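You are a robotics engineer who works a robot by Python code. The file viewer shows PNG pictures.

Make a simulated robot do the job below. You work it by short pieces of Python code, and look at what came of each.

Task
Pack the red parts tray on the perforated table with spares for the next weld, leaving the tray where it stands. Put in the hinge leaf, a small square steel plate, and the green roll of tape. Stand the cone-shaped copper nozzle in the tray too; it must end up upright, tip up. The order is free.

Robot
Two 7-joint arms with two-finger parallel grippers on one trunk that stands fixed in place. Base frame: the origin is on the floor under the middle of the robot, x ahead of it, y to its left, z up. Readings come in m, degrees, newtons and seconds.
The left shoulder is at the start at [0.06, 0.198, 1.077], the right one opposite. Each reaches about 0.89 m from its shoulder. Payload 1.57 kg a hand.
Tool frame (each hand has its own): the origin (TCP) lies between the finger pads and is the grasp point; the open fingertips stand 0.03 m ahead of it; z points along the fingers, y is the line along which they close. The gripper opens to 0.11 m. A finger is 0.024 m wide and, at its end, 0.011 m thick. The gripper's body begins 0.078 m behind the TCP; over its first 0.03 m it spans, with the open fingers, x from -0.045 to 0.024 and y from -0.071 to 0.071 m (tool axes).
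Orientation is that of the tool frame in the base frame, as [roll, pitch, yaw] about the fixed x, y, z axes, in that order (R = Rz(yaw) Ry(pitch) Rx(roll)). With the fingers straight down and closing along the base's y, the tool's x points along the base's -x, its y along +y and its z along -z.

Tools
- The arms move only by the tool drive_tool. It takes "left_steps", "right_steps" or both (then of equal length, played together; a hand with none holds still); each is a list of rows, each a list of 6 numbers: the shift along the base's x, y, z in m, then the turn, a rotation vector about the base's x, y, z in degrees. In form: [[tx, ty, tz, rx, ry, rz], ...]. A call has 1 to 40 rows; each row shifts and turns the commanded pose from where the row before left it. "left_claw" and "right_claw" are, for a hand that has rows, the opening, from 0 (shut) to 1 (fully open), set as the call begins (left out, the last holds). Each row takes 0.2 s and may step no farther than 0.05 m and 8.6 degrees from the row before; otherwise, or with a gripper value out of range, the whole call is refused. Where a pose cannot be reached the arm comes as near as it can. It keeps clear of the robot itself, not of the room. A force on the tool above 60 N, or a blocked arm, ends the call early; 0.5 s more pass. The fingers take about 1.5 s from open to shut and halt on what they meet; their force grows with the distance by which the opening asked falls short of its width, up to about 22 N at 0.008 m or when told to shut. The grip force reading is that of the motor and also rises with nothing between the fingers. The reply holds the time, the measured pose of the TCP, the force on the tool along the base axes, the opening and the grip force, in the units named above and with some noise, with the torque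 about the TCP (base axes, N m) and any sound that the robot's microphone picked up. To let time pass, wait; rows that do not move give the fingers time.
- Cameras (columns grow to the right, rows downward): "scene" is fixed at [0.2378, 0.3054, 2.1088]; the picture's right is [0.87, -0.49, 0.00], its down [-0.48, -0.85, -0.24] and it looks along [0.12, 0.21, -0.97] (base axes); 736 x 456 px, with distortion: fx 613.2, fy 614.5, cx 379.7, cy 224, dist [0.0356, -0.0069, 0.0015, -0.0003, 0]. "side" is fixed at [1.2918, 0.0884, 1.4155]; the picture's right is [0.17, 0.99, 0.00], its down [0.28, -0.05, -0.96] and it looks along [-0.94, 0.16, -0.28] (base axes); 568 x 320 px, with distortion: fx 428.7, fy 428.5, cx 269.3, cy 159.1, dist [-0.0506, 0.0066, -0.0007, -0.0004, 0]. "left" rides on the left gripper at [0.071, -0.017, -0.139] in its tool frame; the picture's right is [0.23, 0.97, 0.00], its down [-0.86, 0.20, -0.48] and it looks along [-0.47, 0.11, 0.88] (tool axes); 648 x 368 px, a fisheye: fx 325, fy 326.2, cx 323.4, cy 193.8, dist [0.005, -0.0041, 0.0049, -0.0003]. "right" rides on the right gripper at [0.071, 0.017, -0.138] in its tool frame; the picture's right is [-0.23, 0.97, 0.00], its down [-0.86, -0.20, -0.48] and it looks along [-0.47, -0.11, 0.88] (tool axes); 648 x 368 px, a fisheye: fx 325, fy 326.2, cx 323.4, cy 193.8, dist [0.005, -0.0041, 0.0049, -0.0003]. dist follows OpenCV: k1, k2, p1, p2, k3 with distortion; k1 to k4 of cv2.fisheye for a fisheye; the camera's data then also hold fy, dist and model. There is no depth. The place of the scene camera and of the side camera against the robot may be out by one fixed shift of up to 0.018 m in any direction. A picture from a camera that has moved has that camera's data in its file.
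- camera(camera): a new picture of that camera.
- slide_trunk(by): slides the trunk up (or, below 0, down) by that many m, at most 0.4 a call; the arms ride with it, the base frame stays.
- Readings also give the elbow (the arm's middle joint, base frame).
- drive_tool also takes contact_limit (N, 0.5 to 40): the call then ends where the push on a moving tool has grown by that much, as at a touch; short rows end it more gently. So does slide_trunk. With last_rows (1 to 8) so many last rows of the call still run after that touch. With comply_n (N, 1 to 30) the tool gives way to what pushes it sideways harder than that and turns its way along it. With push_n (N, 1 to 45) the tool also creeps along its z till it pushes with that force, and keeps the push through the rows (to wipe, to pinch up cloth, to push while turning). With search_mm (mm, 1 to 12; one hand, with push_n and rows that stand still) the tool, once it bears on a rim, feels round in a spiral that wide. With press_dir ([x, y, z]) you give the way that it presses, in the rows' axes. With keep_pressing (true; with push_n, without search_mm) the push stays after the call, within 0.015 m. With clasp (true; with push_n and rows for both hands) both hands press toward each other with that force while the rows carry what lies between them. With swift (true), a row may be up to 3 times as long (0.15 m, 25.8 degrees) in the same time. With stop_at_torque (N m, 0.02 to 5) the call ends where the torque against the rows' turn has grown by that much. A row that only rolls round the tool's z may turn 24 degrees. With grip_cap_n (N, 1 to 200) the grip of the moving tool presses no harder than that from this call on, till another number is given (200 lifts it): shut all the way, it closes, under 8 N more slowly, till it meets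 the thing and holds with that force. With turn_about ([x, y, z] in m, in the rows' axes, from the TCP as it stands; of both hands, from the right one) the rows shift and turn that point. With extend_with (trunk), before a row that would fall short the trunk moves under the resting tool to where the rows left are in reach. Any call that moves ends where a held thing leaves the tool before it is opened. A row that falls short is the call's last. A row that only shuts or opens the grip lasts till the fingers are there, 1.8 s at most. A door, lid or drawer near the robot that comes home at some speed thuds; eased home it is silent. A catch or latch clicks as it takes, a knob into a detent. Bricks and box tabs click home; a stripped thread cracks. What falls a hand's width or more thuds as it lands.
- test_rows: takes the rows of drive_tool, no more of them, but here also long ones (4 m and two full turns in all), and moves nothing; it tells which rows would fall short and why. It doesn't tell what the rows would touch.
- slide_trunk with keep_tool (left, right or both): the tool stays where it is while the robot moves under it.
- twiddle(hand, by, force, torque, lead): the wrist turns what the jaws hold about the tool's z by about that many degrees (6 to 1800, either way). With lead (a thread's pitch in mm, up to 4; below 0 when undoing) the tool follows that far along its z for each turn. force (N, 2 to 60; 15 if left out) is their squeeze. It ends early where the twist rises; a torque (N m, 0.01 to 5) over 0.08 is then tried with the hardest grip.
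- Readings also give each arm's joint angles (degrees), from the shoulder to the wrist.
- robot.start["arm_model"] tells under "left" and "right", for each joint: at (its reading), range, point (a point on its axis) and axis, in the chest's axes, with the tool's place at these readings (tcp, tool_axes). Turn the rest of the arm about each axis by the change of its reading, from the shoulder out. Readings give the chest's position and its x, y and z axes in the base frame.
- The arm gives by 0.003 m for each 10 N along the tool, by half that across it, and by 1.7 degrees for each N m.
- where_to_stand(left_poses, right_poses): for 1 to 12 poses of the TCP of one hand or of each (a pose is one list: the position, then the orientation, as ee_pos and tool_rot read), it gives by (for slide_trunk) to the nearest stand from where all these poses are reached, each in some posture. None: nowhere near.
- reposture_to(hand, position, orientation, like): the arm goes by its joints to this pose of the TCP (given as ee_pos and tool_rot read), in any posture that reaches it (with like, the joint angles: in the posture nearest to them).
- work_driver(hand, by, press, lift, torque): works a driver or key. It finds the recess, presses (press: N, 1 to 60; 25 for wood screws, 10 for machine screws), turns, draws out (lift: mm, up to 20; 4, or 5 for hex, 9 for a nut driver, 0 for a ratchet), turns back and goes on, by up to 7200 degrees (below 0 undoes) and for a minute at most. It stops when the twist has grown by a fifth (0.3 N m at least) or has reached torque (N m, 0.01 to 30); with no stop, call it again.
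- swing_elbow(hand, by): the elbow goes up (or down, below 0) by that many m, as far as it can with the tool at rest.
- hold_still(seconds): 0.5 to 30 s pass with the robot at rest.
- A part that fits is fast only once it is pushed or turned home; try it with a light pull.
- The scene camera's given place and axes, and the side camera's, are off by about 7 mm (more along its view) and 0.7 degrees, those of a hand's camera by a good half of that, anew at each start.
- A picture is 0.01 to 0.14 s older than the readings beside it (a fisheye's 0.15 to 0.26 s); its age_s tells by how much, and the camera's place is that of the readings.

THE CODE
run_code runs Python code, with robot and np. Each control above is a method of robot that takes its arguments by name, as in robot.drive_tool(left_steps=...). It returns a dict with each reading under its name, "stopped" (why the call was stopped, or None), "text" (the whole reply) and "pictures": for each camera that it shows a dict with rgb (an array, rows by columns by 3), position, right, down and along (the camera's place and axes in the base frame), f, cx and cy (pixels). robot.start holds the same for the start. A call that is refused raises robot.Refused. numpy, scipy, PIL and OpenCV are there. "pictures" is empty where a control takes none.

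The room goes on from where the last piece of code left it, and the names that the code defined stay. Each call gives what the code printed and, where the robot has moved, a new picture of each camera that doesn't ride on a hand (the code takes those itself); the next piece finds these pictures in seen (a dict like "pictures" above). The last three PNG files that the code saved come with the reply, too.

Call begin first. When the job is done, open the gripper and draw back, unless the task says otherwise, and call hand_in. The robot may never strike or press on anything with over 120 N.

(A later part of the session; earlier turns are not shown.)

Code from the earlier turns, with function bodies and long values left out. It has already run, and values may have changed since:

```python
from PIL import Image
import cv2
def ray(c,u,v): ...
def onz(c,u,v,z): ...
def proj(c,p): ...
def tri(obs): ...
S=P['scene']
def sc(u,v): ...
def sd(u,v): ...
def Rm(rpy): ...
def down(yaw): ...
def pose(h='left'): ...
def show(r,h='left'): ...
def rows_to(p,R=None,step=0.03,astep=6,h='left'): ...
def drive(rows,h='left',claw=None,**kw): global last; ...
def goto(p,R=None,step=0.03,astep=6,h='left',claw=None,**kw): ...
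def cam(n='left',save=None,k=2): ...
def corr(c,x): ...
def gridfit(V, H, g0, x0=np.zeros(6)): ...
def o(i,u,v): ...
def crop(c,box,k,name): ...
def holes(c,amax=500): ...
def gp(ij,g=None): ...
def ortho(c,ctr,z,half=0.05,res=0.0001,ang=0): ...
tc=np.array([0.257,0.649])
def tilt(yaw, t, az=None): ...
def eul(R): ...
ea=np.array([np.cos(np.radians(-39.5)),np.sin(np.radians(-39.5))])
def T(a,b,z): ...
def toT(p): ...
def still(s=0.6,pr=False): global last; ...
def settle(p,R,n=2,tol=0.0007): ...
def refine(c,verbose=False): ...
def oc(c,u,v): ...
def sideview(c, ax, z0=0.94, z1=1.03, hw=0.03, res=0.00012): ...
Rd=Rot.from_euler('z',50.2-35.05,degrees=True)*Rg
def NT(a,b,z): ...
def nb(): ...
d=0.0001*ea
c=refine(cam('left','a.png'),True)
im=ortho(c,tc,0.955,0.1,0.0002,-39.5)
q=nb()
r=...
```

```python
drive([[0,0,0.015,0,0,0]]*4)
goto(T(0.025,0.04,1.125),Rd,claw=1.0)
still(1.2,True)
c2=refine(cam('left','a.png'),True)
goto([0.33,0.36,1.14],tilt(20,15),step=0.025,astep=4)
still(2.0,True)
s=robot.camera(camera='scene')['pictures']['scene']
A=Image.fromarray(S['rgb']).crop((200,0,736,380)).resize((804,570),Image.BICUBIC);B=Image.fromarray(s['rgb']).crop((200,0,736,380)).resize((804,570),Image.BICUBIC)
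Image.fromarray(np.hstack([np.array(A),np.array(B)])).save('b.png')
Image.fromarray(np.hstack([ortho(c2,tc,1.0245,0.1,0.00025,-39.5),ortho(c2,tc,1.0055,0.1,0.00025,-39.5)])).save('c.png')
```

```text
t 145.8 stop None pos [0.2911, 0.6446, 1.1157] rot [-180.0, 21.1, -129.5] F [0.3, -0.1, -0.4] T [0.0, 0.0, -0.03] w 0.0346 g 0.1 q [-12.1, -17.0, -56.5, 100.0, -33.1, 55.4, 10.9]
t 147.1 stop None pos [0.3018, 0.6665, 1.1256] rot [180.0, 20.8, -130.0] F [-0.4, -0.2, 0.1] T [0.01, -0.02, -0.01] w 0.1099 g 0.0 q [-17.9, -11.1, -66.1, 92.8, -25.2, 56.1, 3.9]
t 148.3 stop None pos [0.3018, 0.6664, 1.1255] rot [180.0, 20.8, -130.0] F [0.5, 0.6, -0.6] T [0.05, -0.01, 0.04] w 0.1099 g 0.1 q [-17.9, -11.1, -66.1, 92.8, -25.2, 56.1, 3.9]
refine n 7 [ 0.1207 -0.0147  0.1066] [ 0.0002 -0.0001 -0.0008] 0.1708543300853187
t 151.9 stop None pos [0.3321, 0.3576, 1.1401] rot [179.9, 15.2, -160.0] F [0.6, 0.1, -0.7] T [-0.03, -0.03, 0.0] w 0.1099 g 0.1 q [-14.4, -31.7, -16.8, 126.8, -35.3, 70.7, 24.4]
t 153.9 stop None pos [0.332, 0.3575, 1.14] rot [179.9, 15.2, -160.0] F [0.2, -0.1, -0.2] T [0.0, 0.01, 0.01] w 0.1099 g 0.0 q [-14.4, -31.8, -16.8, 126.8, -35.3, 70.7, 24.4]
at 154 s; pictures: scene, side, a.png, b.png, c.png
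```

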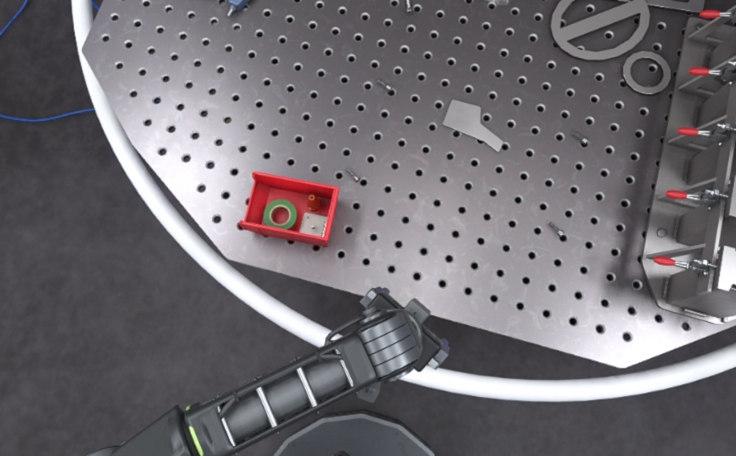

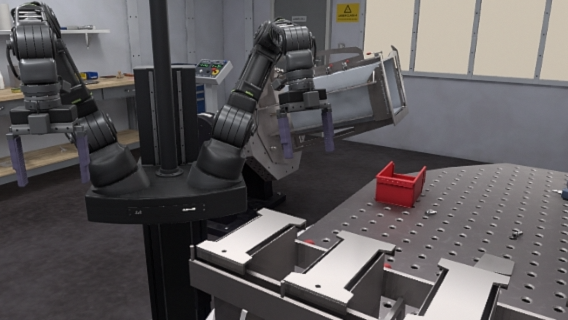

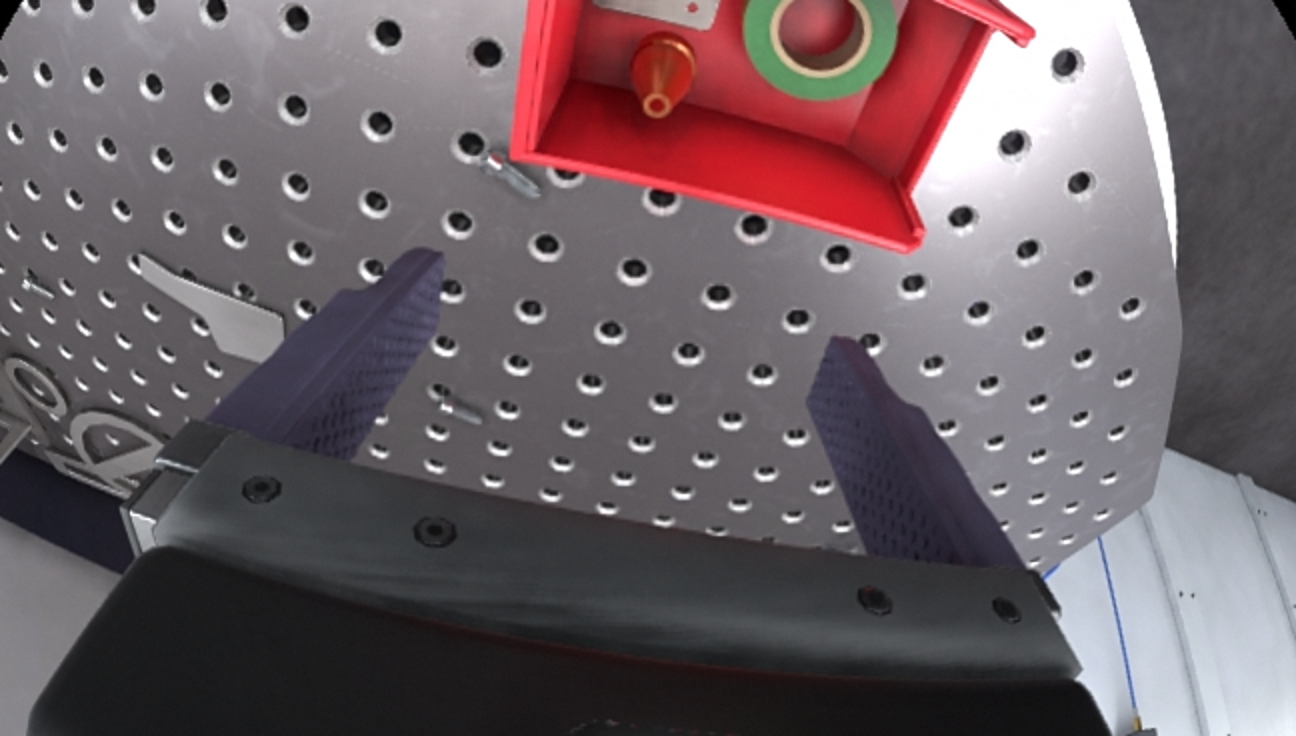

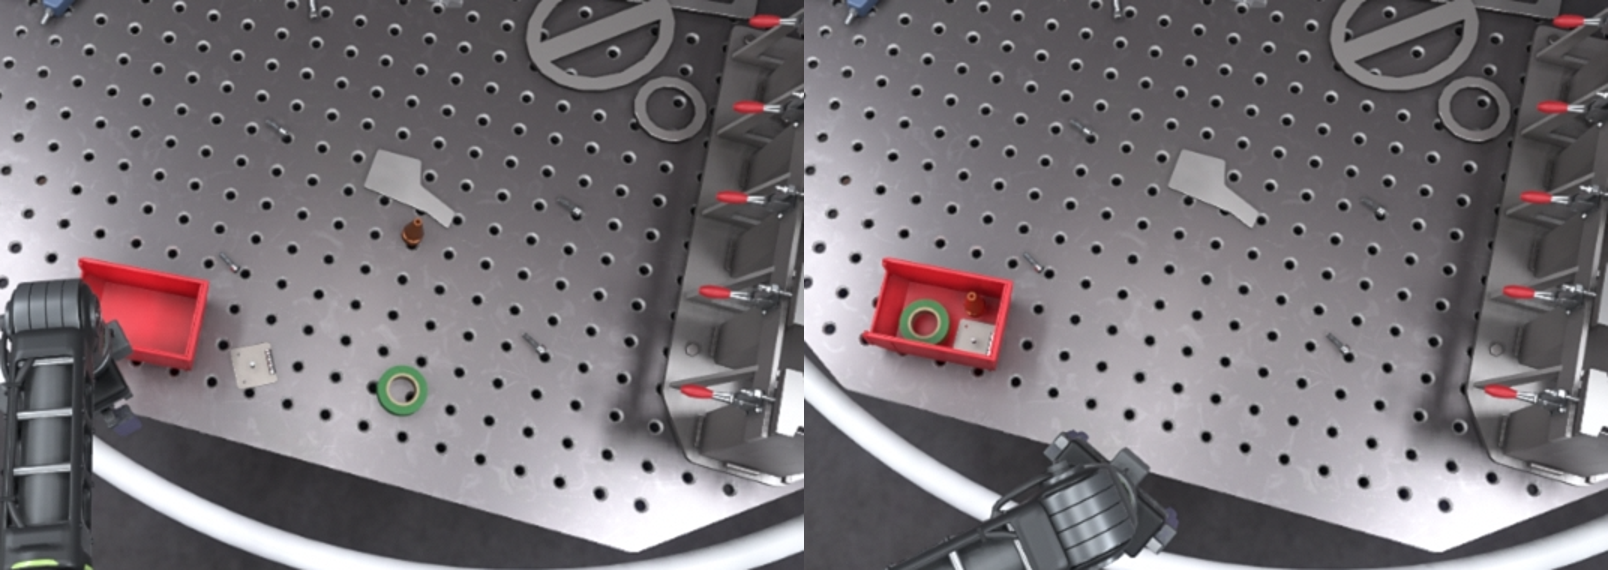

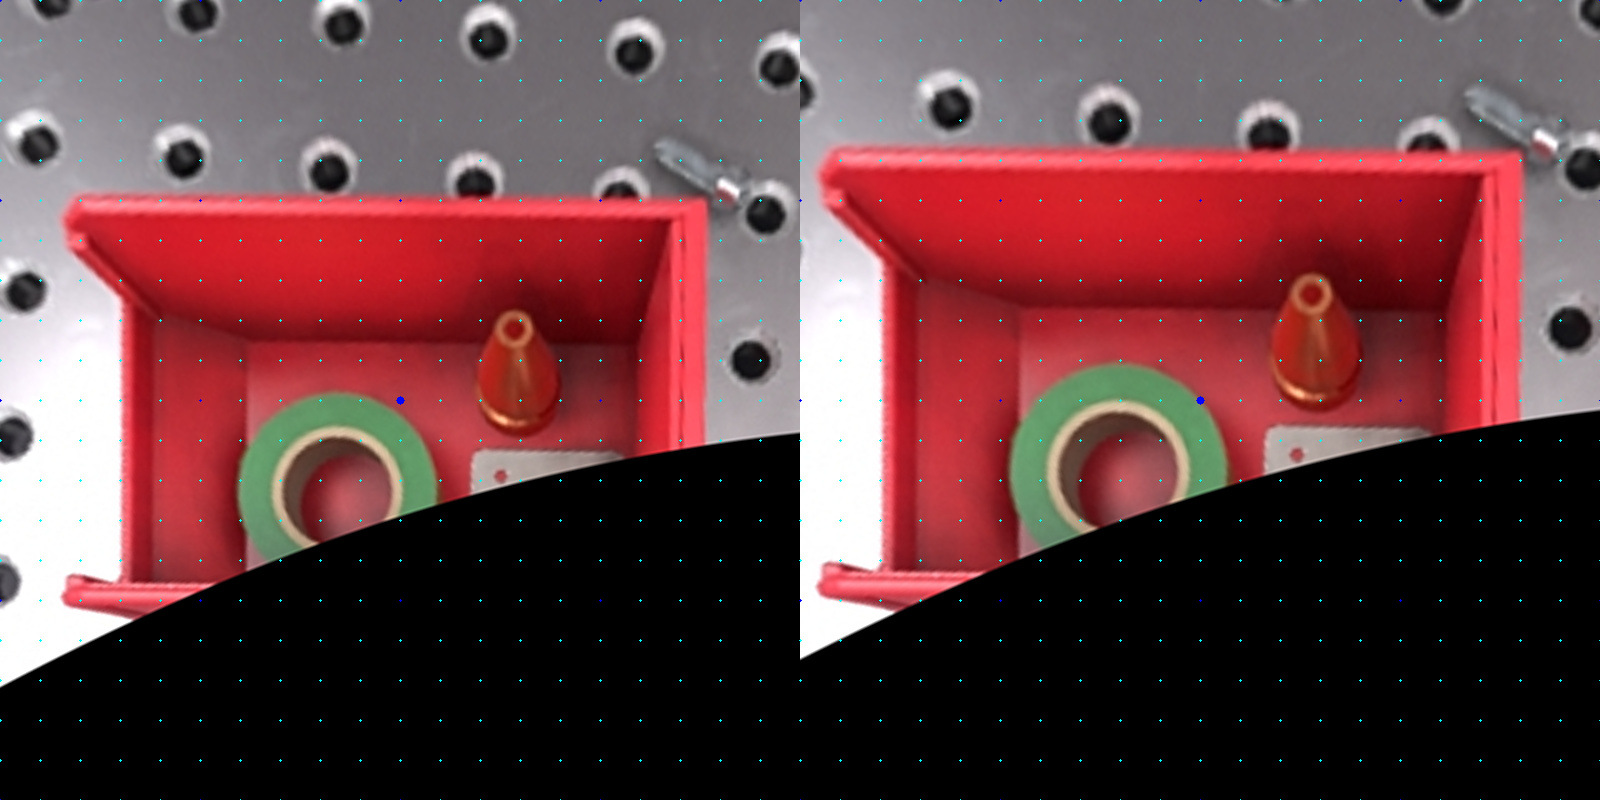

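Request:
hand_in()

```text
Handed in.
```

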